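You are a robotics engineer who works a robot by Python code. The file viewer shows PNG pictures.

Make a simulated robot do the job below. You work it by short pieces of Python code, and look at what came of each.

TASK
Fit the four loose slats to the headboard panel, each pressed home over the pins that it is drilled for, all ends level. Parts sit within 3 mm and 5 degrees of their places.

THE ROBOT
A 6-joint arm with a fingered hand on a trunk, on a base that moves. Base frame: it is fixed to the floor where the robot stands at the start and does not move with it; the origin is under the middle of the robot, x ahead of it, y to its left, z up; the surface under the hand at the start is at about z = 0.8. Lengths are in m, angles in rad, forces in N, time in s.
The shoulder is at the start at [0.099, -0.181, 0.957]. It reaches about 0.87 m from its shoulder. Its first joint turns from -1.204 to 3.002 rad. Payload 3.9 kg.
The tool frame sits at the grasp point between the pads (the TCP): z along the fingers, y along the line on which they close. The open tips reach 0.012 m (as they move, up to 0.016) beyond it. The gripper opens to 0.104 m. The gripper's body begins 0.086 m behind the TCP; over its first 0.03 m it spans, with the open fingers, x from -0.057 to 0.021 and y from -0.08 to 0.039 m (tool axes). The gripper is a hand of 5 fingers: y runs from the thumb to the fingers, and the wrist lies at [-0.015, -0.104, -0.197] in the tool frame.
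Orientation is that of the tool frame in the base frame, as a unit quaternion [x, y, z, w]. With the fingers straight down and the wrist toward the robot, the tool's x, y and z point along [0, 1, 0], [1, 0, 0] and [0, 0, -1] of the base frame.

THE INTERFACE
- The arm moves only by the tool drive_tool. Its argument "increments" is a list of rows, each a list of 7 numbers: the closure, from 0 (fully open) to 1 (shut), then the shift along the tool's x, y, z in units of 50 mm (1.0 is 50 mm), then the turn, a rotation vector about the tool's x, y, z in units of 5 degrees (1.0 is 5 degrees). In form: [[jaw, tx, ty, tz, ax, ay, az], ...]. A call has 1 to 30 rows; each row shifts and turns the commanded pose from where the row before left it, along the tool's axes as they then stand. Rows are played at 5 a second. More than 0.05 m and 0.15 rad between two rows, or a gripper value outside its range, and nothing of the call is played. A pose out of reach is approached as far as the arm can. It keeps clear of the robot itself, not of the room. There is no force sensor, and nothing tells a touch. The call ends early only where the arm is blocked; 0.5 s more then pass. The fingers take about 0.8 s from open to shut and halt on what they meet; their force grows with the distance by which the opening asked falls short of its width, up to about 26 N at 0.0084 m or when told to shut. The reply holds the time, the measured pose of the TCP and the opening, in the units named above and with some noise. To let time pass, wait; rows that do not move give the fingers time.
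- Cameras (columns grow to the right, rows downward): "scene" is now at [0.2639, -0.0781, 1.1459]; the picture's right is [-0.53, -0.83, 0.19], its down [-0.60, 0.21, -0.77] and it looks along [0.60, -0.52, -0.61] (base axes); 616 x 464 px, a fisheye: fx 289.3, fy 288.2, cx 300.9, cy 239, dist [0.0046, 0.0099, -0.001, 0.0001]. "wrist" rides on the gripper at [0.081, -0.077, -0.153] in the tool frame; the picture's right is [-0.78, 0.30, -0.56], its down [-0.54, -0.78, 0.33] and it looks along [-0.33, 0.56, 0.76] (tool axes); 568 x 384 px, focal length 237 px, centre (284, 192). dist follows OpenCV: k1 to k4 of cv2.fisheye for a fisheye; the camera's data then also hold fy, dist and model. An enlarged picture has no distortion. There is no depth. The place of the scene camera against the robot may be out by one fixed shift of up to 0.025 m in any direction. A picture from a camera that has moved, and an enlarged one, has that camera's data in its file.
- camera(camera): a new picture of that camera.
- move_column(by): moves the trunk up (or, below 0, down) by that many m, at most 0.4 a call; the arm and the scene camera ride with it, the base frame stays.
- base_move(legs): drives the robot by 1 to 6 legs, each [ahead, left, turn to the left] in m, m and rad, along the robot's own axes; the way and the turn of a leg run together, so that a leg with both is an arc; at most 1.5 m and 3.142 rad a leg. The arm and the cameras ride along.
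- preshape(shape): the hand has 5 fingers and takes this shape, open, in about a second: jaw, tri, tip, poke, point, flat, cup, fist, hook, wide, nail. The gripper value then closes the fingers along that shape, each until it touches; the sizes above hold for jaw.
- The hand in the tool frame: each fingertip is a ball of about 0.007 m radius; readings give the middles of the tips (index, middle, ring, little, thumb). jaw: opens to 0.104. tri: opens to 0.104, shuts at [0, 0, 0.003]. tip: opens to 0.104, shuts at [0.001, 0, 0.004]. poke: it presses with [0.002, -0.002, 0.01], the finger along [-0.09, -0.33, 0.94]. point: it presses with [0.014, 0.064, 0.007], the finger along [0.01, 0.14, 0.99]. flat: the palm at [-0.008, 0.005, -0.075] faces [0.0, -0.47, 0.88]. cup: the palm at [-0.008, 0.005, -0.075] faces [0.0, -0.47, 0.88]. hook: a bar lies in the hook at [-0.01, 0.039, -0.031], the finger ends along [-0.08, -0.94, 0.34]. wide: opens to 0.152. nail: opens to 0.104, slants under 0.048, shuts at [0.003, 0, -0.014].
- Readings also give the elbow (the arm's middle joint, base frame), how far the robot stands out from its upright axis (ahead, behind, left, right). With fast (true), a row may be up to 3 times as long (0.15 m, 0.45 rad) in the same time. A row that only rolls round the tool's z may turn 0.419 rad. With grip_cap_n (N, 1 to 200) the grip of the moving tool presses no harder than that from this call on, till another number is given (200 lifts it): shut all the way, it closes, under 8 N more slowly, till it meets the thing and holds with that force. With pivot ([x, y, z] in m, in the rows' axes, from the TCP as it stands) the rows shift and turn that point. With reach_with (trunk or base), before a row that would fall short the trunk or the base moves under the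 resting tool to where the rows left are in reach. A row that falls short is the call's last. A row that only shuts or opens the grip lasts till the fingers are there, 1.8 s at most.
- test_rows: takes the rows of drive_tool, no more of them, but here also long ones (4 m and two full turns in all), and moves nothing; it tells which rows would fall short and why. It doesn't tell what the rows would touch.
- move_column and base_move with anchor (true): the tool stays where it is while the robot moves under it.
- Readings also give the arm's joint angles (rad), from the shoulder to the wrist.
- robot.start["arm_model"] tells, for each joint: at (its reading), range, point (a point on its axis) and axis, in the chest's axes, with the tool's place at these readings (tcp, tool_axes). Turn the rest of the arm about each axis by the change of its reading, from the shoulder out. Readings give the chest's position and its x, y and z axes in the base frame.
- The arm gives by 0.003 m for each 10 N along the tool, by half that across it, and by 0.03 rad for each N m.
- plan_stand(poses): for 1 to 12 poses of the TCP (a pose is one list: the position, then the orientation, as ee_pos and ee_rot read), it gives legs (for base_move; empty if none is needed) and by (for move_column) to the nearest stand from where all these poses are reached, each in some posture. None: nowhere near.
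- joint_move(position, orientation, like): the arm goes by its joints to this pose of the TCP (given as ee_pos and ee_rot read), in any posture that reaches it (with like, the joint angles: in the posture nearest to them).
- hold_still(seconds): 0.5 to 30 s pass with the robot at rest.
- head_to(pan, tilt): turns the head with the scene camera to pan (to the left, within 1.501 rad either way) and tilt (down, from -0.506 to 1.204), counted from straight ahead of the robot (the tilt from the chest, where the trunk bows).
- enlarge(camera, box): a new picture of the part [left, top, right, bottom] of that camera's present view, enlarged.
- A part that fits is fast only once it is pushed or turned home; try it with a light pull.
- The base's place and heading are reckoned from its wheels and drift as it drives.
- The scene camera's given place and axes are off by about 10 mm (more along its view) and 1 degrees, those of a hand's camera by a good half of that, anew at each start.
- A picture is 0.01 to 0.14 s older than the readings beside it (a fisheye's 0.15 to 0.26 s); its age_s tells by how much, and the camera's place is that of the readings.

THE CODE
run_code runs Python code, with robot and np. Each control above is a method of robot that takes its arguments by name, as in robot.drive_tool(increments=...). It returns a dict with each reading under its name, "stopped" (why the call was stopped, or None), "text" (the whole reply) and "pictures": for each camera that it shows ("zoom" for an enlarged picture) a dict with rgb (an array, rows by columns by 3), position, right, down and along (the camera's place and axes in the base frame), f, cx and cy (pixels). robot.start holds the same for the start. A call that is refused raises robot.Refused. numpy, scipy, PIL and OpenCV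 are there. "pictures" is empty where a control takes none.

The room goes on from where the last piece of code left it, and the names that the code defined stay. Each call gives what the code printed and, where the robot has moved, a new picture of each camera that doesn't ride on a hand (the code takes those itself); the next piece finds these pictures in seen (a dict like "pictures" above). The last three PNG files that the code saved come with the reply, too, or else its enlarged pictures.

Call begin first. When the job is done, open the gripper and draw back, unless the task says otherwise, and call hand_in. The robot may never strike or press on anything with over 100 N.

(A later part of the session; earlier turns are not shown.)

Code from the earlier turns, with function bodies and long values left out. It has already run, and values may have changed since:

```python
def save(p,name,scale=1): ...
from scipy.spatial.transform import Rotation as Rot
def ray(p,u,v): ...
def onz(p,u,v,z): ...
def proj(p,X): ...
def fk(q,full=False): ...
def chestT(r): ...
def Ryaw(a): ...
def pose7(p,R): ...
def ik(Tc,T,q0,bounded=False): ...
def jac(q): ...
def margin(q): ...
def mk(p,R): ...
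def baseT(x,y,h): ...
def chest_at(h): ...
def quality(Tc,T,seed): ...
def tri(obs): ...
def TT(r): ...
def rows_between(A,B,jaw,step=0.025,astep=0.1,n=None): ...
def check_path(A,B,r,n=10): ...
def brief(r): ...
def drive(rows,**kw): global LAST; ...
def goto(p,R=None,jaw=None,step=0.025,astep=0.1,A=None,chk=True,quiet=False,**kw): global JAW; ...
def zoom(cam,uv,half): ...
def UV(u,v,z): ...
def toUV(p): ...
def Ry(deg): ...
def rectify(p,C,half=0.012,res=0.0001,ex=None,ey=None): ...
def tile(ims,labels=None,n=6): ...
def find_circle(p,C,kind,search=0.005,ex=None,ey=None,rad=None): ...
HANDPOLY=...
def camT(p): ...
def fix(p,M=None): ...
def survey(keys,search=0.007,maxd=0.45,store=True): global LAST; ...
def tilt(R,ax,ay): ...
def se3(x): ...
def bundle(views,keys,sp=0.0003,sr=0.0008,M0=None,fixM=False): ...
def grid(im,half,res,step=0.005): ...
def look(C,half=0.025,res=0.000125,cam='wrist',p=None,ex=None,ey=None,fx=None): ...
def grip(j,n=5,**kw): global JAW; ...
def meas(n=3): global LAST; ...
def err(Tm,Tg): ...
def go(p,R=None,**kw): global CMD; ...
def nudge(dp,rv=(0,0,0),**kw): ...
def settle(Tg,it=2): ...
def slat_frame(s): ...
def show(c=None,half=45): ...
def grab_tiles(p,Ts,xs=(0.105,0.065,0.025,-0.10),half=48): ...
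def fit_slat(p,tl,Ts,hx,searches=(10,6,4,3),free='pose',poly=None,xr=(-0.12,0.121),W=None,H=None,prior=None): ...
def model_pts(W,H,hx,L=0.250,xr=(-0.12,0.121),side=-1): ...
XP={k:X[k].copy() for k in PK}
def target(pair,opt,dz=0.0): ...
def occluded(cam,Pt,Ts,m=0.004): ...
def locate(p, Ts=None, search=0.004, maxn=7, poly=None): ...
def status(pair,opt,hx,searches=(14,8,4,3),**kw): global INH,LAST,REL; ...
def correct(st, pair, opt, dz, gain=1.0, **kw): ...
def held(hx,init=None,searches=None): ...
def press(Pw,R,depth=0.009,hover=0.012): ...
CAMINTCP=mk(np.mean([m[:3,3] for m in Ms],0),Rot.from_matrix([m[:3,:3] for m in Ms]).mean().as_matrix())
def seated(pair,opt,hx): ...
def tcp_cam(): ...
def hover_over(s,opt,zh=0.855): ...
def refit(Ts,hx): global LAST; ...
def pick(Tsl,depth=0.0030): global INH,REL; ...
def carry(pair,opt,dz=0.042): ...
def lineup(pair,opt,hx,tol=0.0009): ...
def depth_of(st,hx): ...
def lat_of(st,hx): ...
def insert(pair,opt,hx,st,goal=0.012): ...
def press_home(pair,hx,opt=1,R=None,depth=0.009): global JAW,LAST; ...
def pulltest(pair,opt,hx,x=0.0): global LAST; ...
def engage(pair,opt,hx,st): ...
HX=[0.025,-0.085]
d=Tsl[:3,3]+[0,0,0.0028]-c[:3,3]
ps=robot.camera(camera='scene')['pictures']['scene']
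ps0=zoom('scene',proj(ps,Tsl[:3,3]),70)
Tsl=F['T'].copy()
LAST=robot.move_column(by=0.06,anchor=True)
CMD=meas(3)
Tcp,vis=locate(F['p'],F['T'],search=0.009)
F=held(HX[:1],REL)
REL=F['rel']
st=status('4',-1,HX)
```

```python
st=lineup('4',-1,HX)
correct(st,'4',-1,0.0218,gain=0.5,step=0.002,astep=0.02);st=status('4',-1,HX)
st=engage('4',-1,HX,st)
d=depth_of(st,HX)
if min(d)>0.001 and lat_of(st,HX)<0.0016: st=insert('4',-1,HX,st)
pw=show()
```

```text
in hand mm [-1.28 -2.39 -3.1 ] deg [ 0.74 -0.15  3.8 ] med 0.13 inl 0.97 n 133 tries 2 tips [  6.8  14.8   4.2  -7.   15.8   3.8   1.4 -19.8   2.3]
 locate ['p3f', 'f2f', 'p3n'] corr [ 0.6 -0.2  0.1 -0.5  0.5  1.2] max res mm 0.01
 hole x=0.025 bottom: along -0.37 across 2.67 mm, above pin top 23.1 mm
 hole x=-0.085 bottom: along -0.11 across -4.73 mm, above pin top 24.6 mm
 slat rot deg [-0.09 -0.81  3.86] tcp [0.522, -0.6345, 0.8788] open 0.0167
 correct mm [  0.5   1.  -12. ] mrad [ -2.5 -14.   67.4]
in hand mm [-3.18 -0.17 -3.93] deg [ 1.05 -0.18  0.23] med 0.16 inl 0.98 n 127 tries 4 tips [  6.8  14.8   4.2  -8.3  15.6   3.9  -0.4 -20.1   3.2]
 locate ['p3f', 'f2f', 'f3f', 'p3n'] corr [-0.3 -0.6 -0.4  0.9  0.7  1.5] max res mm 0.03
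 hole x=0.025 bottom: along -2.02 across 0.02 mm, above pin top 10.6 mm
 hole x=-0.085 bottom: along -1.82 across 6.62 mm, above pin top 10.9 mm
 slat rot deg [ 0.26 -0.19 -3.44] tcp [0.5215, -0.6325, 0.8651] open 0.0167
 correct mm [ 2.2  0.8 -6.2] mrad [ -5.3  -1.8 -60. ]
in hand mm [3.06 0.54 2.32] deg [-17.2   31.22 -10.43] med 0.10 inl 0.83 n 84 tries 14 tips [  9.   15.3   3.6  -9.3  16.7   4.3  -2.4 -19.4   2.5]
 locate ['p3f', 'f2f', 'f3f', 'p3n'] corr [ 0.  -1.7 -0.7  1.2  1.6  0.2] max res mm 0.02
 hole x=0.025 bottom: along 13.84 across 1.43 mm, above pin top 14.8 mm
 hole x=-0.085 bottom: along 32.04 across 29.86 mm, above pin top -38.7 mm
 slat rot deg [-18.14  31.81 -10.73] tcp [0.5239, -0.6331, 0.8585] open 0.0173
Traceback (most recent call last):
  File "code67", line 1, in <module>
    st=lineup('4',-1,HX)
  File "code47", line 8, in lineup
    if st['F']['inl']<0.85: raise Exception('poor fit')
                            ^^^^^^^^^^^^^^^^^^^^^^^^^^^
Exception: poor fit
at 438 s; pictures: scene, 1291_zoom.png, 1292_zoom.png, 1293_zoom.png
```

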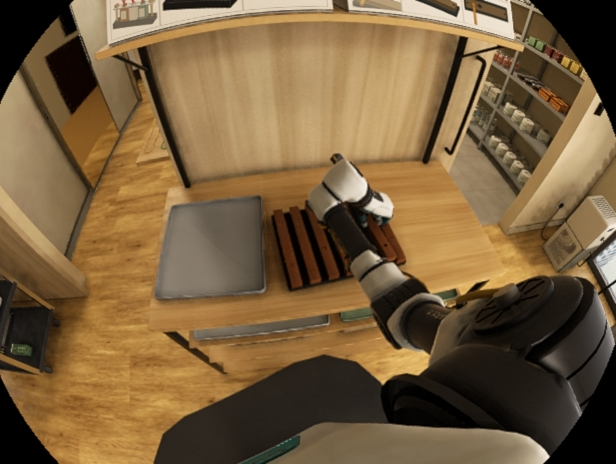

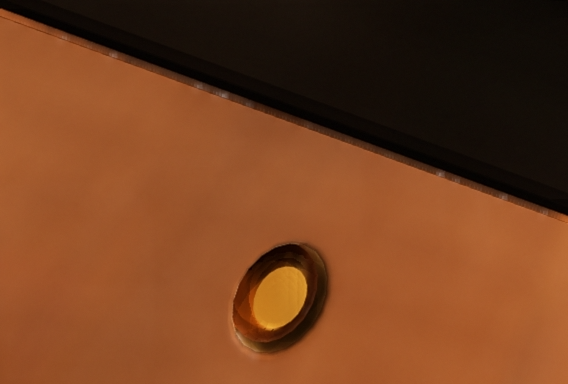

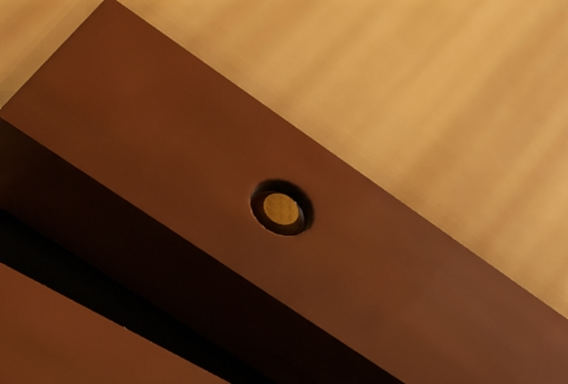

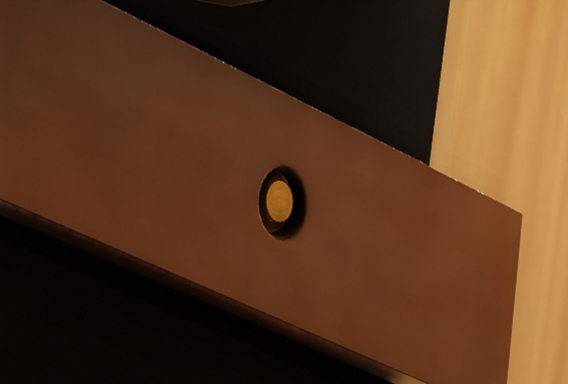

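```python
def held(hx,init=None,searches=None):
    p=fix(robot.camera(camera='wrist')['pictures']['wrist']);Tc=camT(p);Tt0=Tc@np.linalg.inv(CAMINTCP)
    Tn=Tt0@se3(np.array([-0.001,-0.001,-0.004,0.013,0.005,0]))
    T0_=Tc@init if init is not None else Tn
    if np.linalg.norm(Rot.from_matrix((np.linalg.inv(Tn)@T0_)[:3,:3]).as_rotvec())>0.2: T0_=Tn
    tl=grab_tiles(p,T0_);best=None
    starts=[T0_,T0_]+[Tn@se3(np.array([0,y,0,0,0,np.radians(a)])) for a in (0,-2,2,-4,4,-6,6,-8,8) for y in (0,-0.002,0.002)]
    for i,Ts in enumerate(starts):
        try: F=fit_slat(p,tl,Ts,hx,searches=(8,4,3) if i==0 else (24,14,8,4,3))
        except Exception as e: continue
        F['score']=F['inl']*F['n']
        if np.abs(Rot.from_matrix((np.linalg.inv(Tt0)@F['T'])[:3,:3]).as_rotvec()[:2]).max()>0.15: F['score']*=0.3;F['inl']*=0.5
        if best is None or F['score']>best['score']: best=F
        if F['inl']>0.88 and F['n']>105: break
    F=best
    F['cam']=Tc;F['rel']=np.linalg.inv(Tc)@F['T'];F['p']=p;F['tl']=tl
    Tt=np.linalg.inv(Tt0)@F['T']
    print('in hand mm',(Tt[:3,3]*1000).round(2),'deg',np.degrees(Rot.from_matrix(Tt[:3,:3]).as_rotvec()).round(2),'med %.2f inl %.2f n %d tries %d'%(F['med'],F['inl'],F['n'],i+1),'tips',np.array(LAST['fingertips'])[[0,1,4]].ravel()*1000)
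    return F
F=held(HX[:1]);REL=F['rel']
save(F['p'],'a.png',1.5);save(tile(F['vis'],None,2),'b.png')
```

```text
in hand mm [-3.08 -1.7  -4.43] deg [ 1.79  0.49 -5.64] med 0.19 inl 0.96 n 110 tries 7 tips [  9.   15.3   3.6  -9.3  16.7   4.3  -2.4 -19.4   2.5]
at 438 s; pictures: a.png, b.png
```

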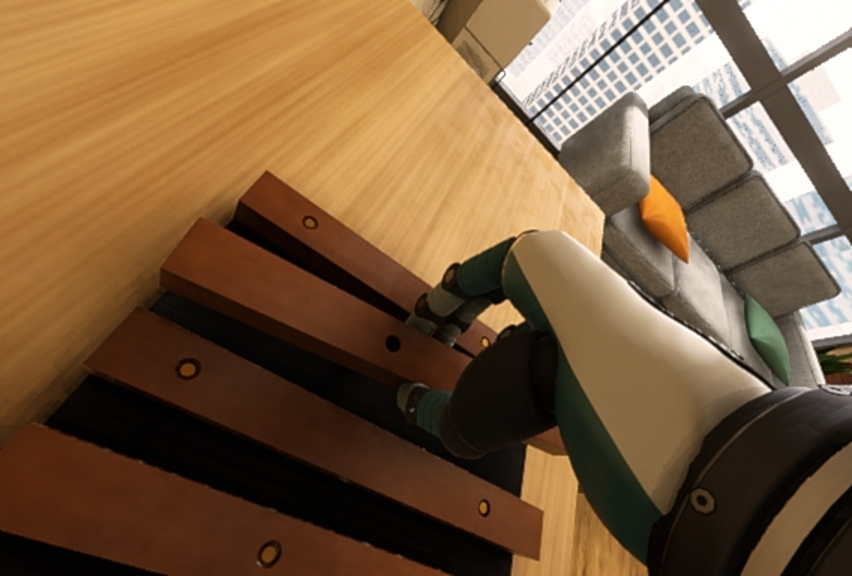

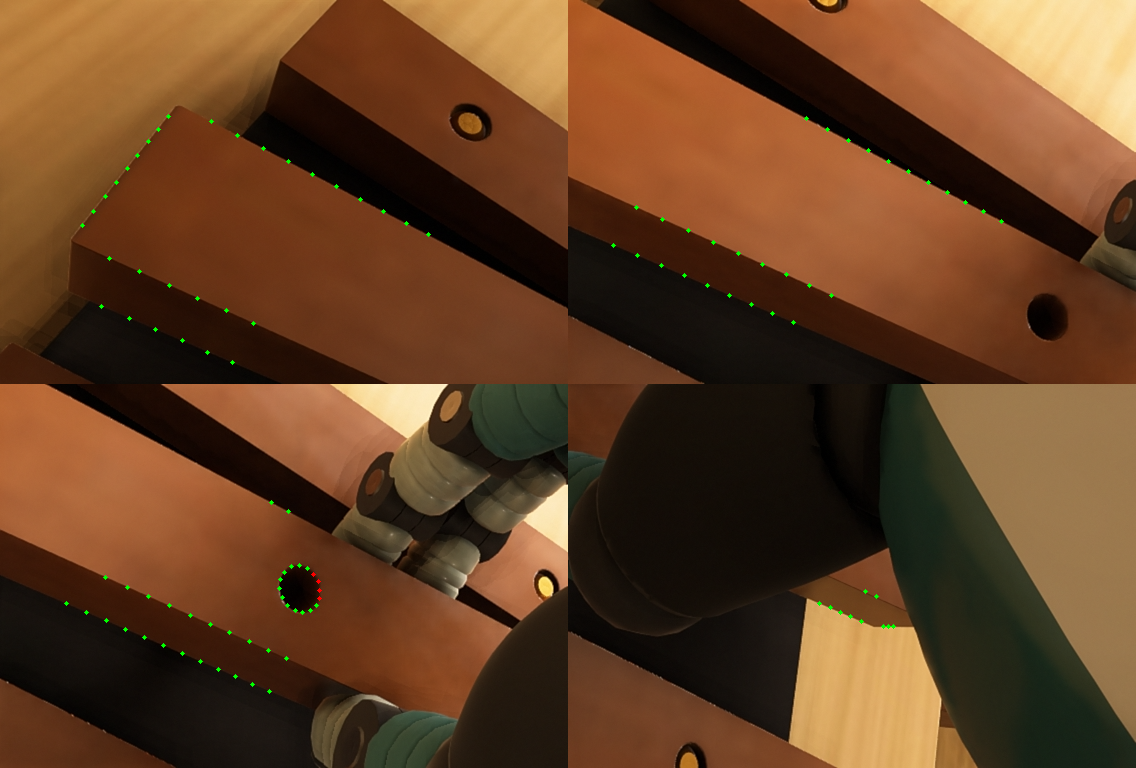

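```python
nudge([0,0,0.005],step=0.002,quiet=True)
grip(1.0,4,grip_cap_n=10);print(LAST['opening'])
for i in range(5):
    LAST=robot.hold_still(seconds=1.5)
    F=held(HX[:1],REL);REL=F['rel'];print('   ',LAST['opening'])
save(F['p'],'a.png',1.5)
```

```text
0.0204
in hand mm [-1.75 -2.52 -4.19] deg [ 1.21  0.07 -1.19] med 0.17 inl 0.97 n 126 tries 3 tips [  8.9  15.4   4.9  -9.5  15.9   3.    0.4 -21.5   3.2]
    0.0196
in hand mm [-1.76 -2.53 -4.21] deg [ 1.2   0.09 -1.19] med 0.17 inl 0.96 n 126 tries 1 tips [  8.9  15.4   4.9  -9.5  15.9   3.    0.4 -21.5   3.2]
    0.0196
in hand mm [-1.76 -2.53 -4.2 ] deg [ 1.2   0.08 -1.19] med 0.17 inl 0.97 n 125 tries 1 tips [  8.9  15.4   4.9  -9.5  15.9   3.    0.4 -21.5   3.2]
    0.0196
in hand mm [-1.76 -2.53 -4.21] deg [ 1.21  0.08 -1.19] med 0.18 inl 0.97 n 125 tries 1 tips [  8.9  15.4   4.9  -9.5  15.9   3.    0.4 -21.5   3.2]
    0.0196
in hand mm [-1.76 -2.53 -4.21] deg [ 1.2   0.08 -1.19] med 0.17 inl 0.97 n 125 tries 1 tips [  8.9  15.4   4.9  -9.5  15.9   3.    0.4 -21.5   3.2]
    0.0196
at 448 s; pictures: scene, a.png
```

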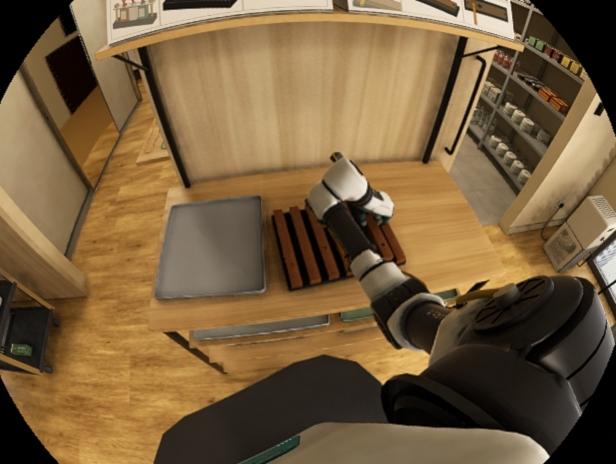

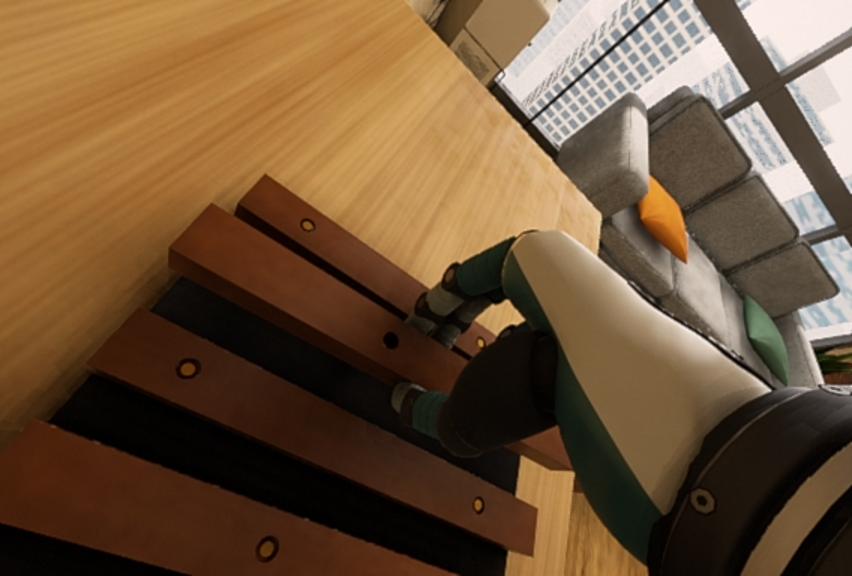

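```python
st=status('4',-1,HX);assert st['F']['inl']>0.85
correct(st,'4',-1,0.026,step=0.003,astep=0.02);st=status('4',-1,HX);assert st['F']['inl']>0.85
correct(st,'4',-1,0.0222,gain=0.7,step=0.002,astep=0.02);st=status('4',-1,HX)
st=engage('4',-1,HX,st)
d=depth_of(st,HX)
if min(d)>0.001 and lat_of(st,HX)<0.0016: st=insert('4',-1,HX,st)
pw=show()
```

```text
in hand mm [-1.89 -2.64 -4.27] deg [ 1.07  0.53 -2.04] med 0.18 inl 0.96 n 122 tries 1 tips [  8.3  15.5   4.3  -9.5  15.9   3.    0.4 -21.5   3.2]
 locate ['p3f', 'f2f', 'f3f', 'p3n'] corr [ 1.6 -1.   1.2  1.5  1.   2.1] max res mm 0.03
 hole x=0.025 bottom: along 0.70 across -2.12 mm, above pin top 9.3 mm
 hole x=-0.085 bottom: along 0.80 across 2.20 mm, above pin top 7.4 mm
 slat rot deg [ 0.15  1.04 -2.25] tcp [0.5236, -0.632, 0.8631] open 0.0198
 correct mm [-0.9 -0.9 -2.5] mrad [  2.6  18.2 -39.2]
in hand mm [-2.   -2.62 -4.25] deg [ 1.05  0.85 -2.6 ] med 0.21 inl 0.97 n 122 tries 1 tips [  8.3  15.5   4.3  -9.5  15.9   3.   -1.2 -21.4   3.4]
 locate ['p3f', 'f2f', 'f3f', 'p3n'] corr [ 0.2 -1.   0.2  1.7  1.1 -0.3] max res mm 0.03
 hole x=0.025 bottom: along 0.25 across 0.40 mm, above pin top 7.3 mm
 hole x=-0.085 bottom: along 0.26 across 1.27 mm, above pin top 7.0 mm
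 slat rot deg [-0.36  0.17 -0.45] tcp [0.5238, -0.6324, 0.8628] open 0.0198
 correct mm [-0.1  0.5 -4.6] mrad [ 6.9  1.1 -7.8]
in hand mm [-1.62 -2.73 -4.28] deg [ 0.95  0.87 -1.24] med 0.19 inl 0.93 n 127 tries 1 tips [  8.3  15.5   4.3  -9.5  15.9   3.   -0.1 -21.2   3.2]
 locate ['p3f', 'f2f', 'f3f', 'p3n'] corr [ 0.2 -0.7  0.8  1.   0.4  1.8] max res mm 0.02
 hole x=0.025 bottom: along 0.63 across 0.70 mm, above pin top 2.7 mm
 hole x=-0.085 bottom: along 0.65 across -1.43 mm, above pin top 2.8 mm
 slat rot deg [-0.07 -0.06  1.11] tcp [0.5232, -0.6328, 0.8586] open 0.0203
 correct mm [-0.5  0.4 -0.5] mrad [ 0.9 -1.3 19.3]
in hand mm [-1.62 -2.72 -4.26] deg [ 0.96  0.87 -1.21] med 0.20 inl 0.95 n 127 tries 1 tips [  8.3  15.5   4.3  -9.5  15.9   3.   -0.1 -21.2   3.2]
 locate ['p3f', 'f2f', 'f3f', 'p3n'] corr [ 0.4 -1.   0.6  1.5  1.8  1.7] max res mm 0.03
 hole x=0.025 bottom: along -0.61 across 0.27 mm, above pin top 1.2 mm
 hole x=-0.085 bottom: along -0.60 across -0.53 mm, above pin top 1.4 mm
 slat rot deg [ 0.06 -0.1   0.41] tcp [0.5236, -0.6319, 0.8555] open 0.0203
in hand mm [-1.63 -2.72 -4.22] deg [ 1.01  0.95 -1.29] med 0.21 inl 0.97 n 127 tries 1 tips [  8.3  15.5   4.3  -9.5  15.9   3.   -0.1 -21.2   3.2]
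 locate ['p3f', 'f3f', 'p3n'] corr [-0.3  0.   0.9  0.8 -0.6  0.7] max res mm 0.01
 hole x=0.025 bottom: along -0.31 across 0.39 mm, above pin top -2.1 mm
 hole x=-0.085 bottom: along -0.31 across -0.21 mm, above pin top -2.1 mm
 slat rot deg [ 0.04 -0.03  0.31] tcp [0.5228, -0.6309, 0.8523] open 0.0204
in hand mm [-1.51 -2.64 -4.26] deg [ 1.03  1.02 -1.7 ] med 0.20 inl 0.98 n 127 tries 1 tips [  8.3  15.5   4.3  -9.5  15.9   3.   -0.1 -21.2   3.2]
 locate ['p3f', 'f3f', 'p3n'] corr [-0.1  0.6 -0.2  0.6 -0.7  1.2] max res mm 0.02
 hole x=0.025 bottom: along -0.55 across -0.40 mm, above pin top -6.0 mm
 hole x=-0.085 bottom: along -0.55 across -0.20 mm, above pin top -6.2 mm
 slat rot deg [ 0.13  0.1  -0.11] tcp [0.5221, -0.6312, 0.8471] open 0.0204
in hand mm [-1.94 -2.74 -4.45] deg [ 1.03  1.17 -2.02] med 0.17 inl 0.90 n 124 tries 1 tips [  8.3  15.5   4.3  -9.5  15.9   3.   -0.1 -21.2   3.2]
 locate ['p3f', 'f3f', 'p3n'] corr [ 1.  -1.   0.9  0.7  0.6  1.5] max res mm 0.02
 hole x=0.025 bottom: along -0.49 across -0.38 mm, above pin top -9.2 mm
 hole x=-0.085 bottom: along -0.48 across 0.42 mm, above pin top -9.6 mm
 slat rot deg [ 0.12  0.22 -0.42] tcp [0.5232, -0.6333, 0.8452] open 0.0204
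in hand mm [-1.91 -2.63 -4.15] deg [ 1.05  1.03 -2.03] med 0.18 inl 0.96 n 124 tries 1 tips [  8.3  15.5   4.3  -9.5  15.9   3.   -0.1 -21.2   3.2]
 locate ['p3f', 'f3f', 'p3n'] corr [1.2 0.5 0.4 1.  0.1 0.2] max res mm 0.02
 hole x=0.025 bottom: along 0.25 across -0.21 mm, above pin top -12.1 mm
 hole x=-0.085 bottom: along 0.26 across 0.59 mm, above pin top -12.3 mm
 slat rot deg [ 0.15  0.06 -0.41] tcp [0.5236, -0.6325, 0.8422] open 0.0204
at 459 s; pictures: scene, a.png, b.png
```

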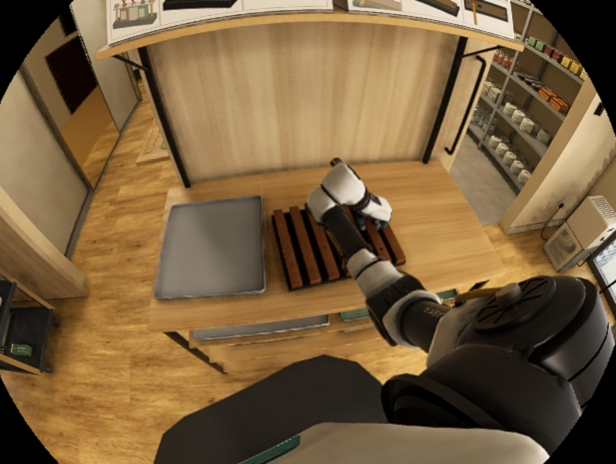

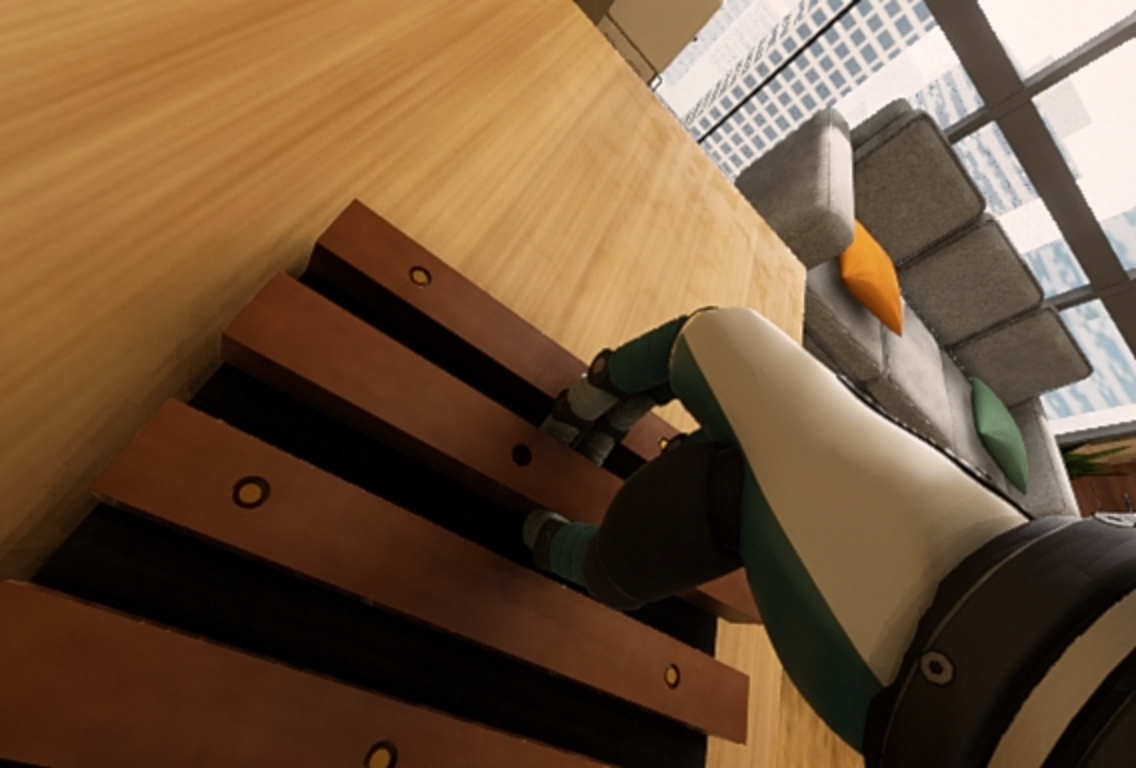

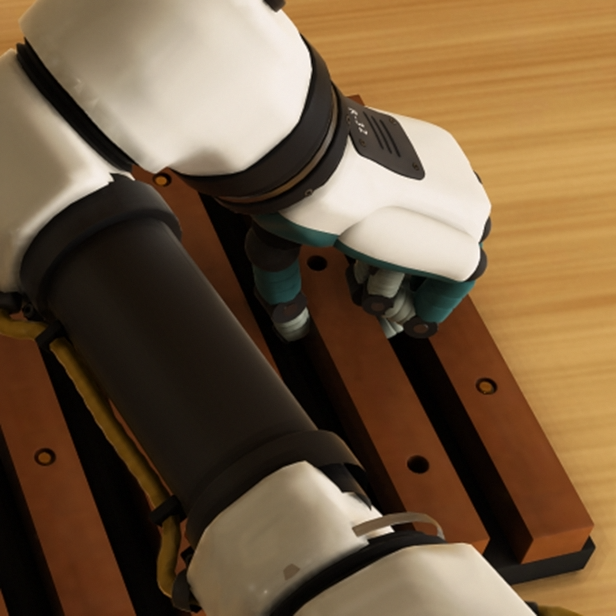

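```python
grip(0.69,4,grip_cap_n=200);print(LAST['opening'],LAST['fingertips'])
nudge([0,0,0.022],step=0.004);LAST=robot.hold_still(seconds=0.5)
F=seated('4',-1,HX);save(F['vis'][2],'a.png')
E=np.linalg.inv(target('4',-1))@F['T'];assert abs(E[2,3])<0.003
press_home('4',HX,opt=-1)
Tg=target('4',-1)
go((Tg@np.array([0,0,-0.055,1]))[:3],step=0.015,quiet=True)
LAST=robot.preshape(shape='tri');grip(0.68)
go((Tg@np.array([0,0,-0.025,1]))[:3],step=0.008);LAST=robot.hold_still(seconds=0.5)
F=seated('4',-1,HX)
F=pulltest('4',-1,HX);save(tile(F['vis'],None,2),'b.png')
```

```text
0.0313 [[0.0089, 0.024, 0.0054], [-0.0096, 0.023, 0.0028], [-0.0253, -0.0052, -0.0633], [-0.037, -0.007, -0.0695], [0.0003, -0.0259, 0.0033]]
t 462.9 pos [0.5228, -0.634, 0.8635] yaw -108.05 z-axis [-0.022 -0.011 -1.   ] open 0.0315 q [0.335, 0.312, 0.0, 1.269, -0.358, -1.761, 1.717] stopped None
 locate ['p3f', 'f2f', 'f3f', 'p3n'] corr [ 0.7 -0.4  1.   0.6  2.   0.3] max res mm 0.03
seat mm [ 0.45 -0.15 -0.52] deg [-0.3   0.16 -0.21] 0.9375 144
  cmd -0 mm: tcp dz 0.9 cam dz 0.5 xy [ 0.5 -2.1] tip [-1.5 -1.2  0. ] None
  cmd -3 mm: tcp dz 0.9 cam dz 0.2 xy [-0.5 -0.1] tip [-1.1 -0.6  0.5] None
  cmd -6 mm: tcp dz -0.3 cam dz -0.5 xy [-0.1 -0.5] tip [-1.3 -1.6  0.4] None
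  cmd -9 mm: tcp dz -0.1 cam dz 1.2 xy [-1.1 -1.5] tip [-1.3 -1.6  0.4] None
  cmd -0 mm: tcp dz 0.1 cam dz 2.0 xy [ 1.3 -1.1] tip [0. 0. 0.] None
  cmd -3 mm: tcp dz 0.7 cam dz -1.1 xy [ 1.5 -1.3] tip [ 0.9  0.6 -1.1] None
  cmd -6 mm: tcp dz 0.1 cam dz 0.5 xy [ 0.7 -1.3] tip [ 1.8 -1.1 -0.4] None
  cmd -9 mm: tcp dz 0.1 cam dz 0.5 xy [ 1.1 -1.4] tip [ 1.8 -1.1 -0.4] None
t 492.3 pos [0.5203, -0.6313, 0.8643] yaw -106.32 z-axis [-0.006  0.001 -1.   ] open 0.0315 q [0.307, 0.319, 0.0, 1.319, -0.337, -1.756, 1.7] stopped None
 locate ['p3f', 'f2f', 'f3f', 'p3n'] corr [ 0.9 -1.3 -0.1  0.9  1.   1.8] max res mm 0.03
seat mm [-0.33 -0.03 -0.66] deg [-0.3   0.21 -0.23] 0.9172413793103448 145
 off [-0.3 -1.7 -0.4]
 at [-0.5 -0.9 -4.9] [[0.0084, 0.0241, 0.0036], [-0.0086, 0.0231, 0.0033], [-0.0245, -0.0073, -0.0553], [-0.0362, -0.0079, -0.0614], [0.0006, -0.0253, 0.0028]]
 gripped [-1.3 -1.2 -3.5] 0.0203
 pulled [-1.3 -1.8 -3.8] 0.0204 [[0.0089, 0.0193, 0.005], [-0.008, 0.0187, 0.0034], [-0.0247, -0.0063, -0.0616], [-0.0371, -0.0069, -0.0667], [0.0002, -0.019, 0.0035]]
 locate ['p3f', 'f2f', 'f3f', 'p3n'] corr [ 0.6 -1.2  1.6  0.7  1.4  2.4] max res mm 0.02
seat mm [-0.13  0.13 -0.18] deg [-0.16  0.06 -0.16] 0.9844961240310077 129
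 pulled [  0.4   0.2 -11.4] 0.0193 [[0.0081, 0.0157, 0.004], [-0.0083, 0.0156, 0.004], [-0.0247, -0.0063, -0.0616], [-0.0371, -0.0069, -0.0667], [0.0012, -0.013, 0.0014]]
 locate ['p3f', 'f2f', 'f3f', 'p3n'] corr [ 0.  -0.1  0.8  0.6  0.2  0.4] max res mm 0.01
seat mm [-0.3   0.01 -0.52] deg [-0.26  0.22 -0.23] 0.8985507246376812 138
at 503 s; pictures: scene, a.png, b.png
```

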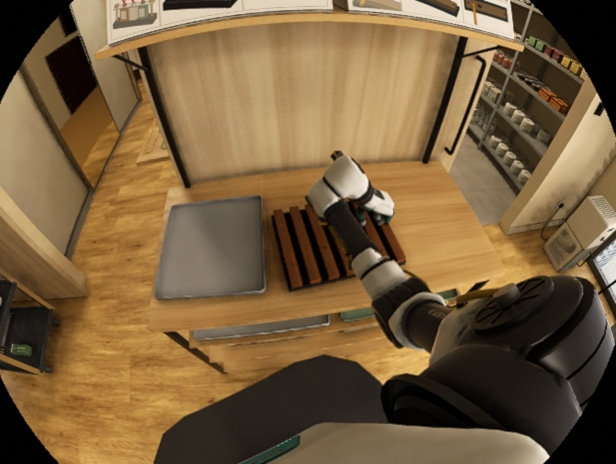

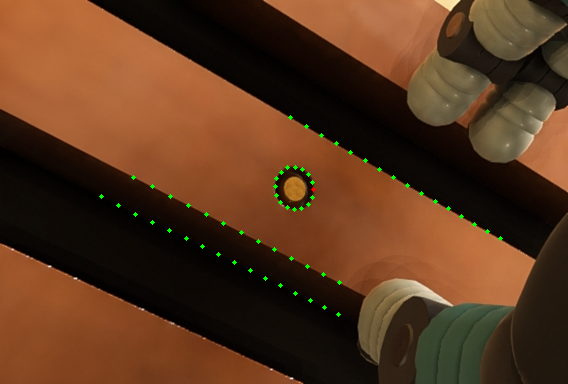

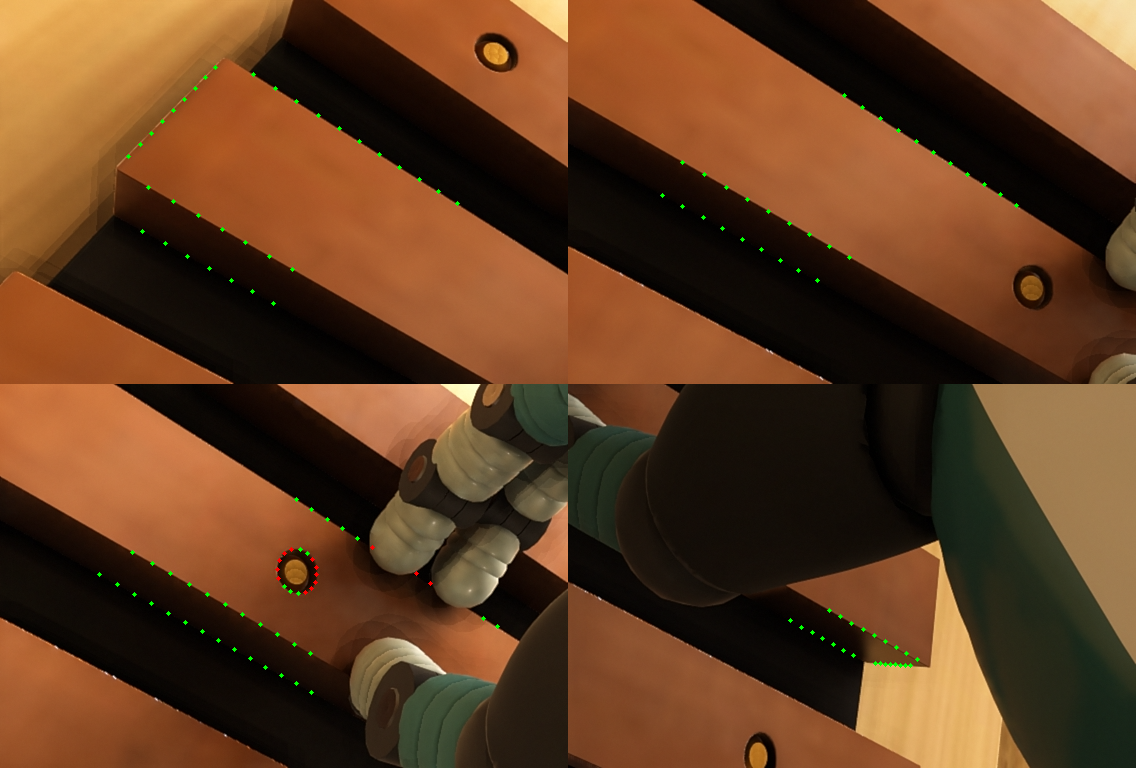

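```python
go(np.r_[CMD[:2,3],0.875],step=0.008,quiet=True)
Tg=target('2',-1);HX2=[0.09,-0.04]
go((Tg@np.array([0,0,-0.035,1]))[:3],Tg[:3,:3],step=0.012)
go((Tg@np.array([0,0,-0.022,1]))[:3],step=0.006,quiet=True);LAST=robot.hold_still(seconds=0.5)
F=seated('2',-1,HX2)
def pull2(pair,opt,hx):
    global LAST
    Tg=target(pair,opt)
    Gp=(Tg@np.array([0,-0.0015,-0.010,1]))[:3]
    go(Gp,Tg[:3,:3],step=0.004,quiet=True);c=tcp_cam();d=Gp-c[:3,3]
    nudge(d*[0.7,0.7,1]+[0,0,-0.0095],step=0.002,quiet=True);c=tcp_cam();print(' at',((np.linalg.inv(Tg)@c)[:3,3]*1000).round(1))
    grip(1.0,4,grip_cap_n=5);c=tcp_cam();print(' gripped',((np.linalg.inv(Tg)@c)[:3,3]*1000).round(1),LAST['opening'],'cmd-tcp',(CMD[2,3]-LAST['ee_pos'][2])*1000)
    for dz in (0.002,0.002,0.002):
        nudge([0,0,dz],step=0.001,quiet=True);c=tcp_cam();print(' pulled',((np.linalg.inv(Tg)@c)[:3,3]*1000).round(1),LAST['opening'],'cmd-tcp',(CMD[2,3]-LAST['ee_pos'][2])*1000)
        F=seated(pair,opt,hx)
    nudge([0,0,-0.003],step=0.001,quiet=True)
    grip(0.68,4,grip_cap_n=200)
    nudge([0,0,0.025],step=0.005,quiet=True)
    return F
F=pull2('2',-1,HX2);save(tile(F['vis'],None,2),'a.png')
```

```text
t 506.2 pos [0.5619, -0.4912, 0.8749] yaw -106.32 z-axis [-0.008  0.001 -1.   ] open 0.0334 q [0.414, -0.003, 0.0, 1.264, -0.642, -1.834, 1.742] stopped None
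 locate ['f1f', 'p1f', 'f2f', 'p3f', 'p1n', 'p4f', 'f3f'] corr [ 0.5  0.1  1.3 -1.1 -0.1  1.6] max res mm 0.08
seat mm [-0.25 -0.04 -0.61] deg [-0.22  0.23 -0.08] 0.9726027397260274 146
 at [-0.7 -1.  -3.9]
 gripped [-0.5  0.1 -3.6] 0.0233 cmd-tcp -1.6312062190647625
 pulled [-0.6 -0.1 -3.8] 0.0231 cmd-tcp 0.2687937809352503
 locate ['f1f', 'p1f', 'f2f', 'p3f', 'p1n', 'p4f', 'f3f'] corr [ 0.   0.3  1.7  0.9 -0.1  3.2] max res mm 0.09
seat mm [-0.23  0.01 -0.39] deg [-0.17  0.25 -0.08] 0.9615384615384616 130
 pulled [-1.6 -0.4 -2.6] 0.0229 cmd-tcp 1.8687937809352961
 locate ['f1f', 'p1f', 'f2f', 'p3f', 'p1n', 'p4f', 'f3f'] corr [ 0.2 -0.7  0.3  1.2 -0.8  2.1] max res mm 0.10
seat mm [-0.23  0.   -0.39] deg [-0.21  0.25 -0.08] 0.9615384615384616 130
 pulled [-0.8 -0.9 -4.7] 0.0225 cmd-tcp 0.8687937809352952
 locate ['f1f', 'p1f', 'f2f', 'p3f', 'p1n', 'p4f', 'f3f'] corr [ 1.2 -0.7  0.7  0.6  0.3  1.5] max res mm 0.10
seat mm [-0.26  0.01 -0.39] deg [-0.21  0.25 -0.08] 0.9615384615384616 130
at 518 s; pictures: scene, a.png
```

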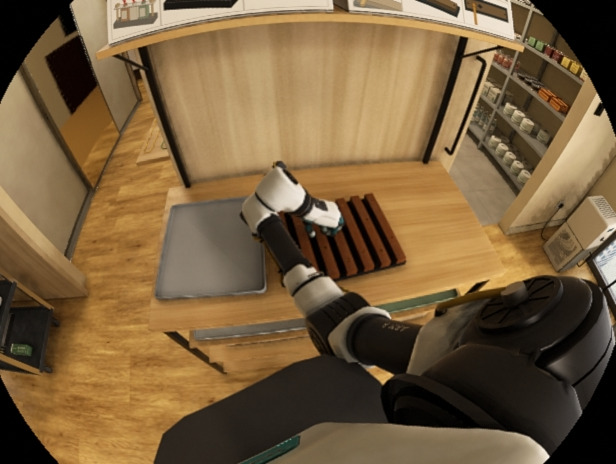

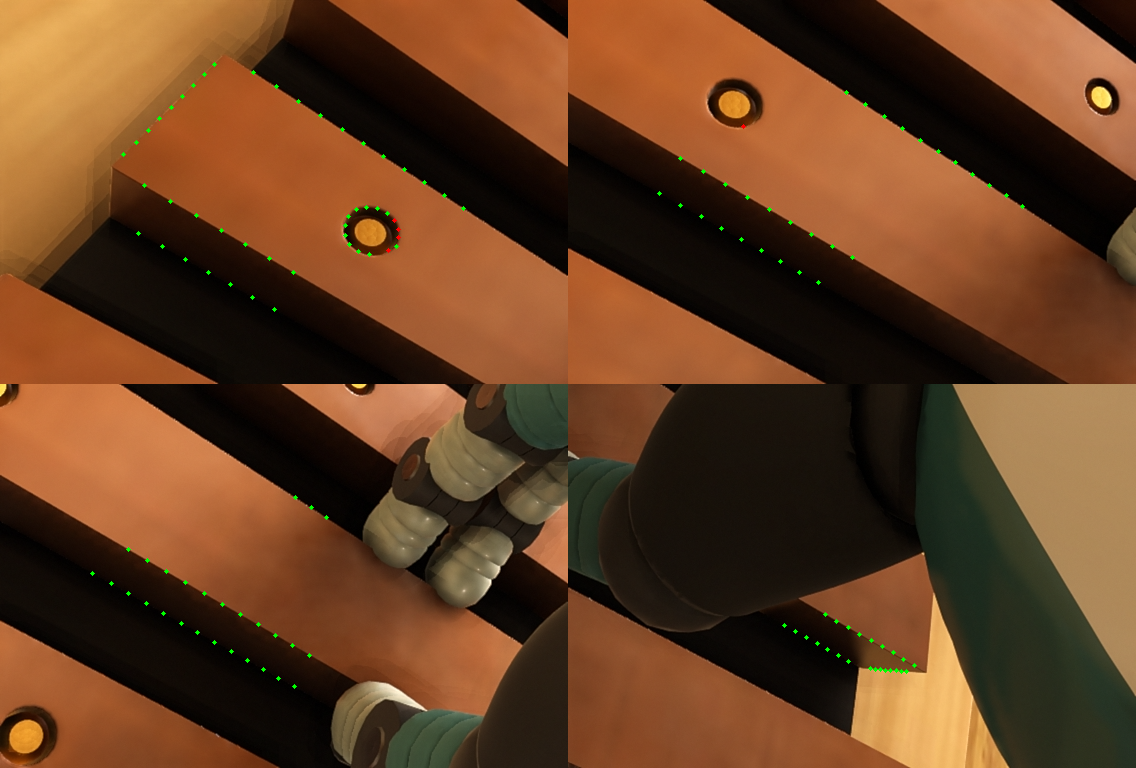

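```python
go(np.r_[CMD[:2,3],0.90],step=0.01,quiet=True)
go(UV(0.72,-0.34,0.92),Ry(-30),quiet=True);go(UV(0.72,-0.36,0.96),Ry(30),quiet=True);go(UV(0.70,-0.38,0.98),Ry(70))
grip(0.0,5);LAST=robot.hold_still(seconds=0.6)
p=fix(robot.camera(camera='wrist')['pictures']['wrist'])
Tcp,vis=locate(p,None,poly=HANDPOLY);A=camT(p)@np.linalg.inv(Tcp)
o=toUV(XP['f2n'])
def ends(p,du,A):
    ims=[]
    for dv in (0.144,0.096,0.048,0,-0.048,-0.096,-0.144):
        ims.append(look((A@np.r_[UV(o[0]+du,o[1]+dv,0.8392),1])[:3],half=0.02,res=0.0002,p=p))
    return ims
near=ends(p,-0.035,A);save(p,'b.png',1.5)
go(UV(0.76,-0.36,0.96),Ry(0),quiet=True);go(UV(0.74,-0.36,0.95),Ry(-65));LAST=robot.hold_still(seconds=0.6)
p=fix(robot.camera(camera='wrist')['pictures']['wrist'])
Tcp,vis=locate(p,None,poly=HANDPOLY);A=camT(p)@np.linalg.inv(Tcp)
far=ends(p,0.215,A)
save(tile(near+far,[a+b for a in ('near ','far ') for b in ('fixed','1','2','fixed','3','4','fixed')],7),'a.png');save(p,'c.png',1.5)
```

```text
t 526.8 pos [0.5652, -0.5618, 0.9798] yaw 53.53 z-axis [ 0.001  0.002 -1.   ] open 0.0335 q [0.281, 0.866, 0.0, 1.641, 1.36, -1.456, -0.819] stopped None
 locate ['p3n', 'p4n', 'f2n', 'p4f', 'p2n', 'f2f', 'p1n'] corr [-0.9  0.  -0.4 -0.  -0.3  1.4] max res mm 0.06
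t 540.2 pos [0.6094, -0.5548, 0.9516] yaw -81.51 z-axis [-0.006 -0.004 -1.   ] open 0.0976 q [0.478, 0.159, 0.0, 1.405, -0.501, -1.724, 1.246] stopped None
 locate ['f1f', 'p1f', 'p2f', 'f2f', 'p3f', 'p2n', 'p4f'] corr [ 0.4 -0.   0.5 -0.2  1.5  1.7] max res mm 0.06
at 541 s; pictures: scene, b.png, a.png, c.png
```

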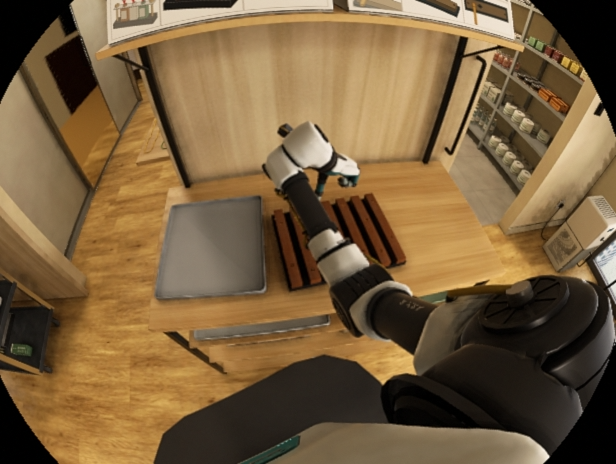

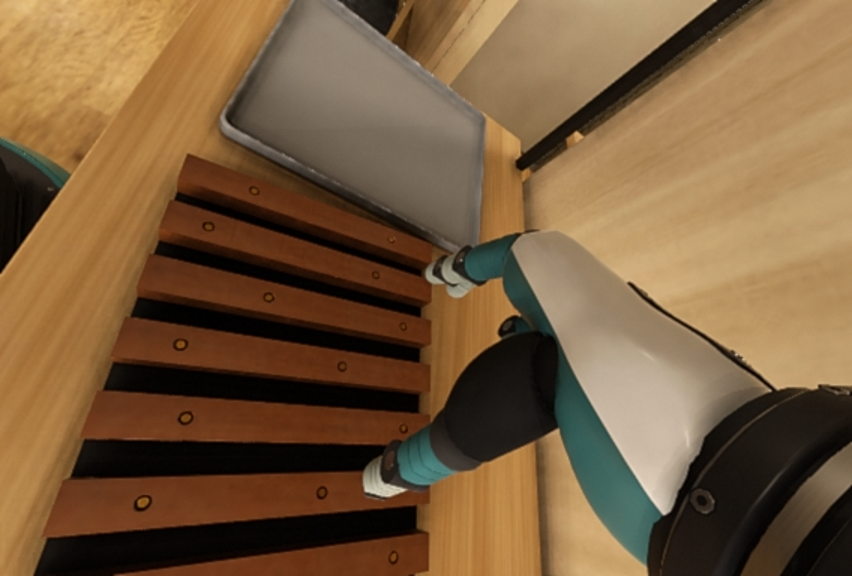

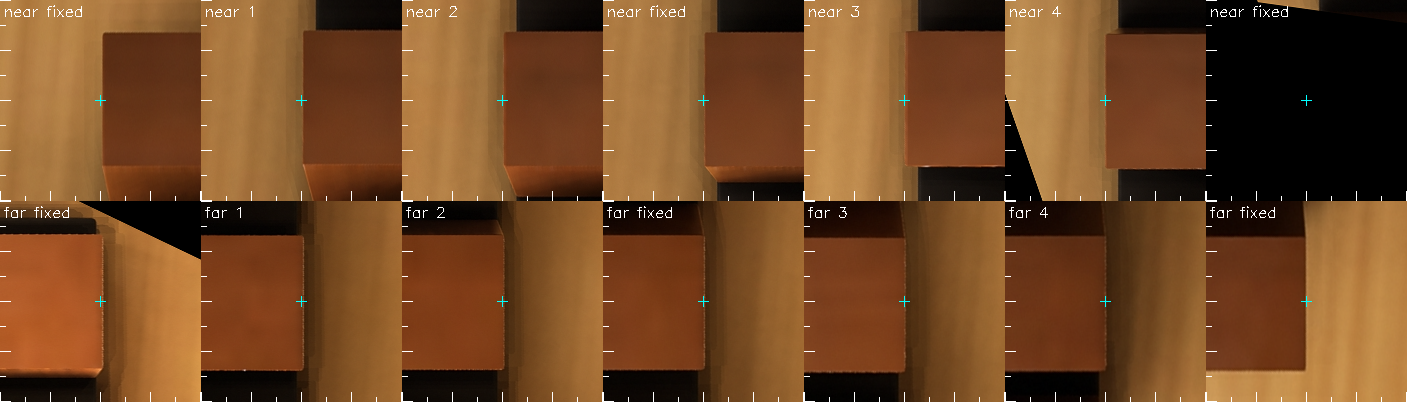

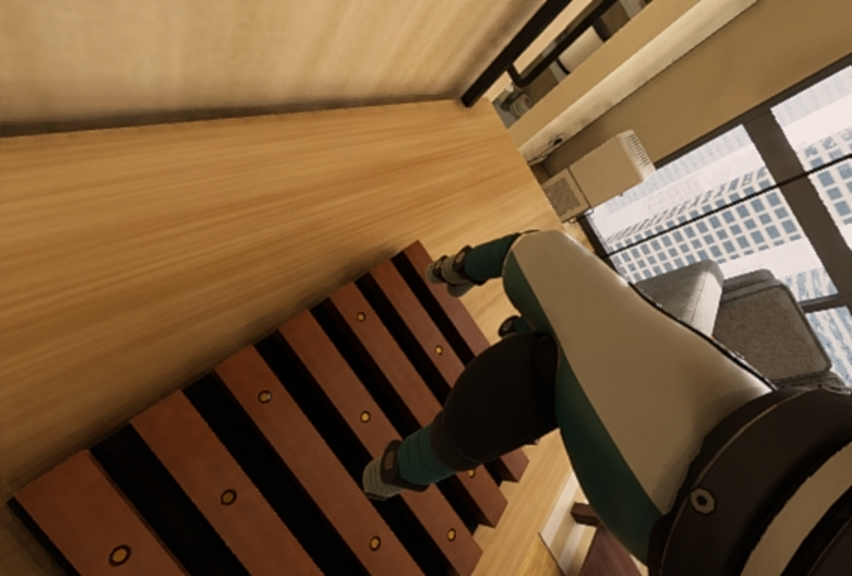

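```python
go(UV(0.73,-0.34,0.97),Ry(0),quiet=True);go(UV(0.70,-0.32,1.04),Ry(45))
LAST=robot.base_move(legs=[[-0.22,-0.05,0.0]]);brief(LAST)
LAST=robot.hold_still(seconds=1.0)
ps=robot.camera(camera='scene')['pictures']['scene']
save(zoom('scene',proj(ps,UV(0.70,-0.25,0.83)),95),'a.png')
save(robot.camera(camera='wrist')['pictures']['wrist'],'b.png',1.5)
```

```text
t 548.6 pos [0.5804, -0.5066, 1.0435] yaw 28.66 z-axis [ 0.004  0.002 -1.   ] open 0.0976 q [0.271, 0.785, 0.0, 1.97, 1.014, -1.464, -0.145] stopped None
t 551.1 pos [0.3548, -0.5577, 1.0417] yaw 28.82 z-axis [-0.001  0.003 -1.   ] open 0.0976 q [0.272, 0.78, 0.0, 1.969, 1.012, -1.471, -0.147] stopped None
at 552 s; pictures: scene, a.png, b.png
```

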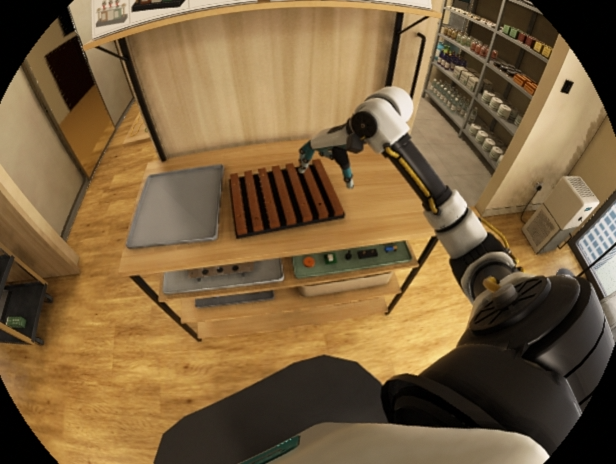

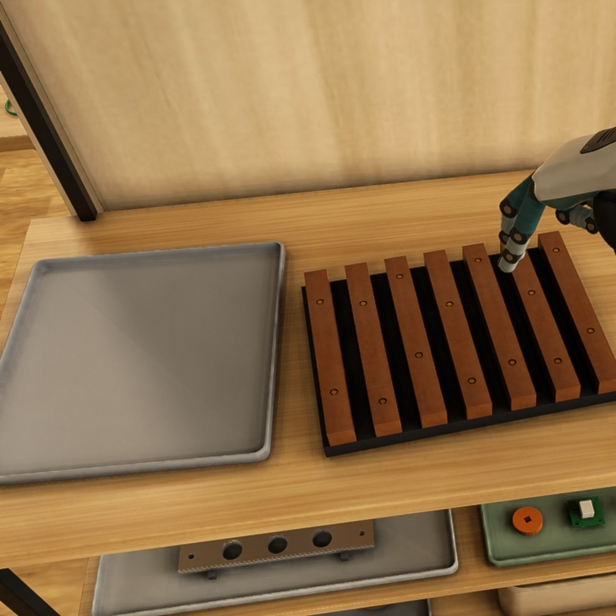

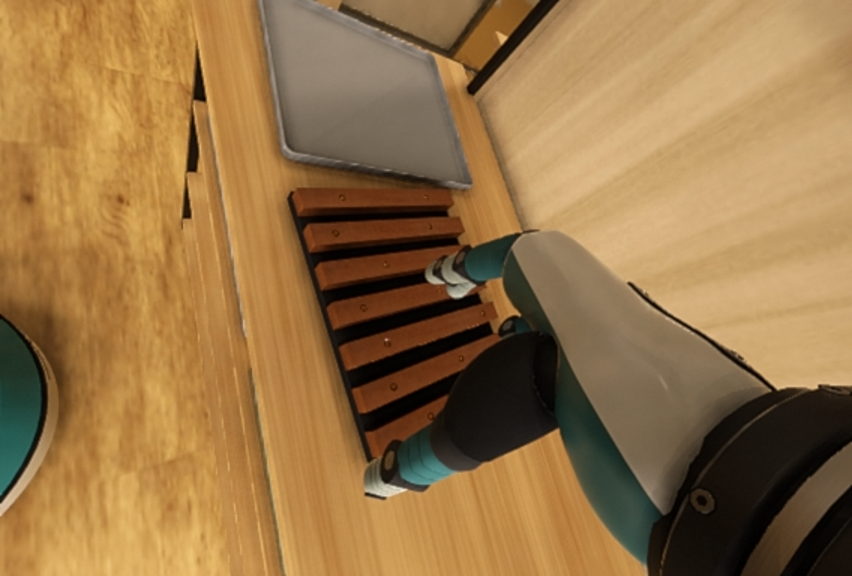

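Request:
hand_in()

```text
Handed in.
```

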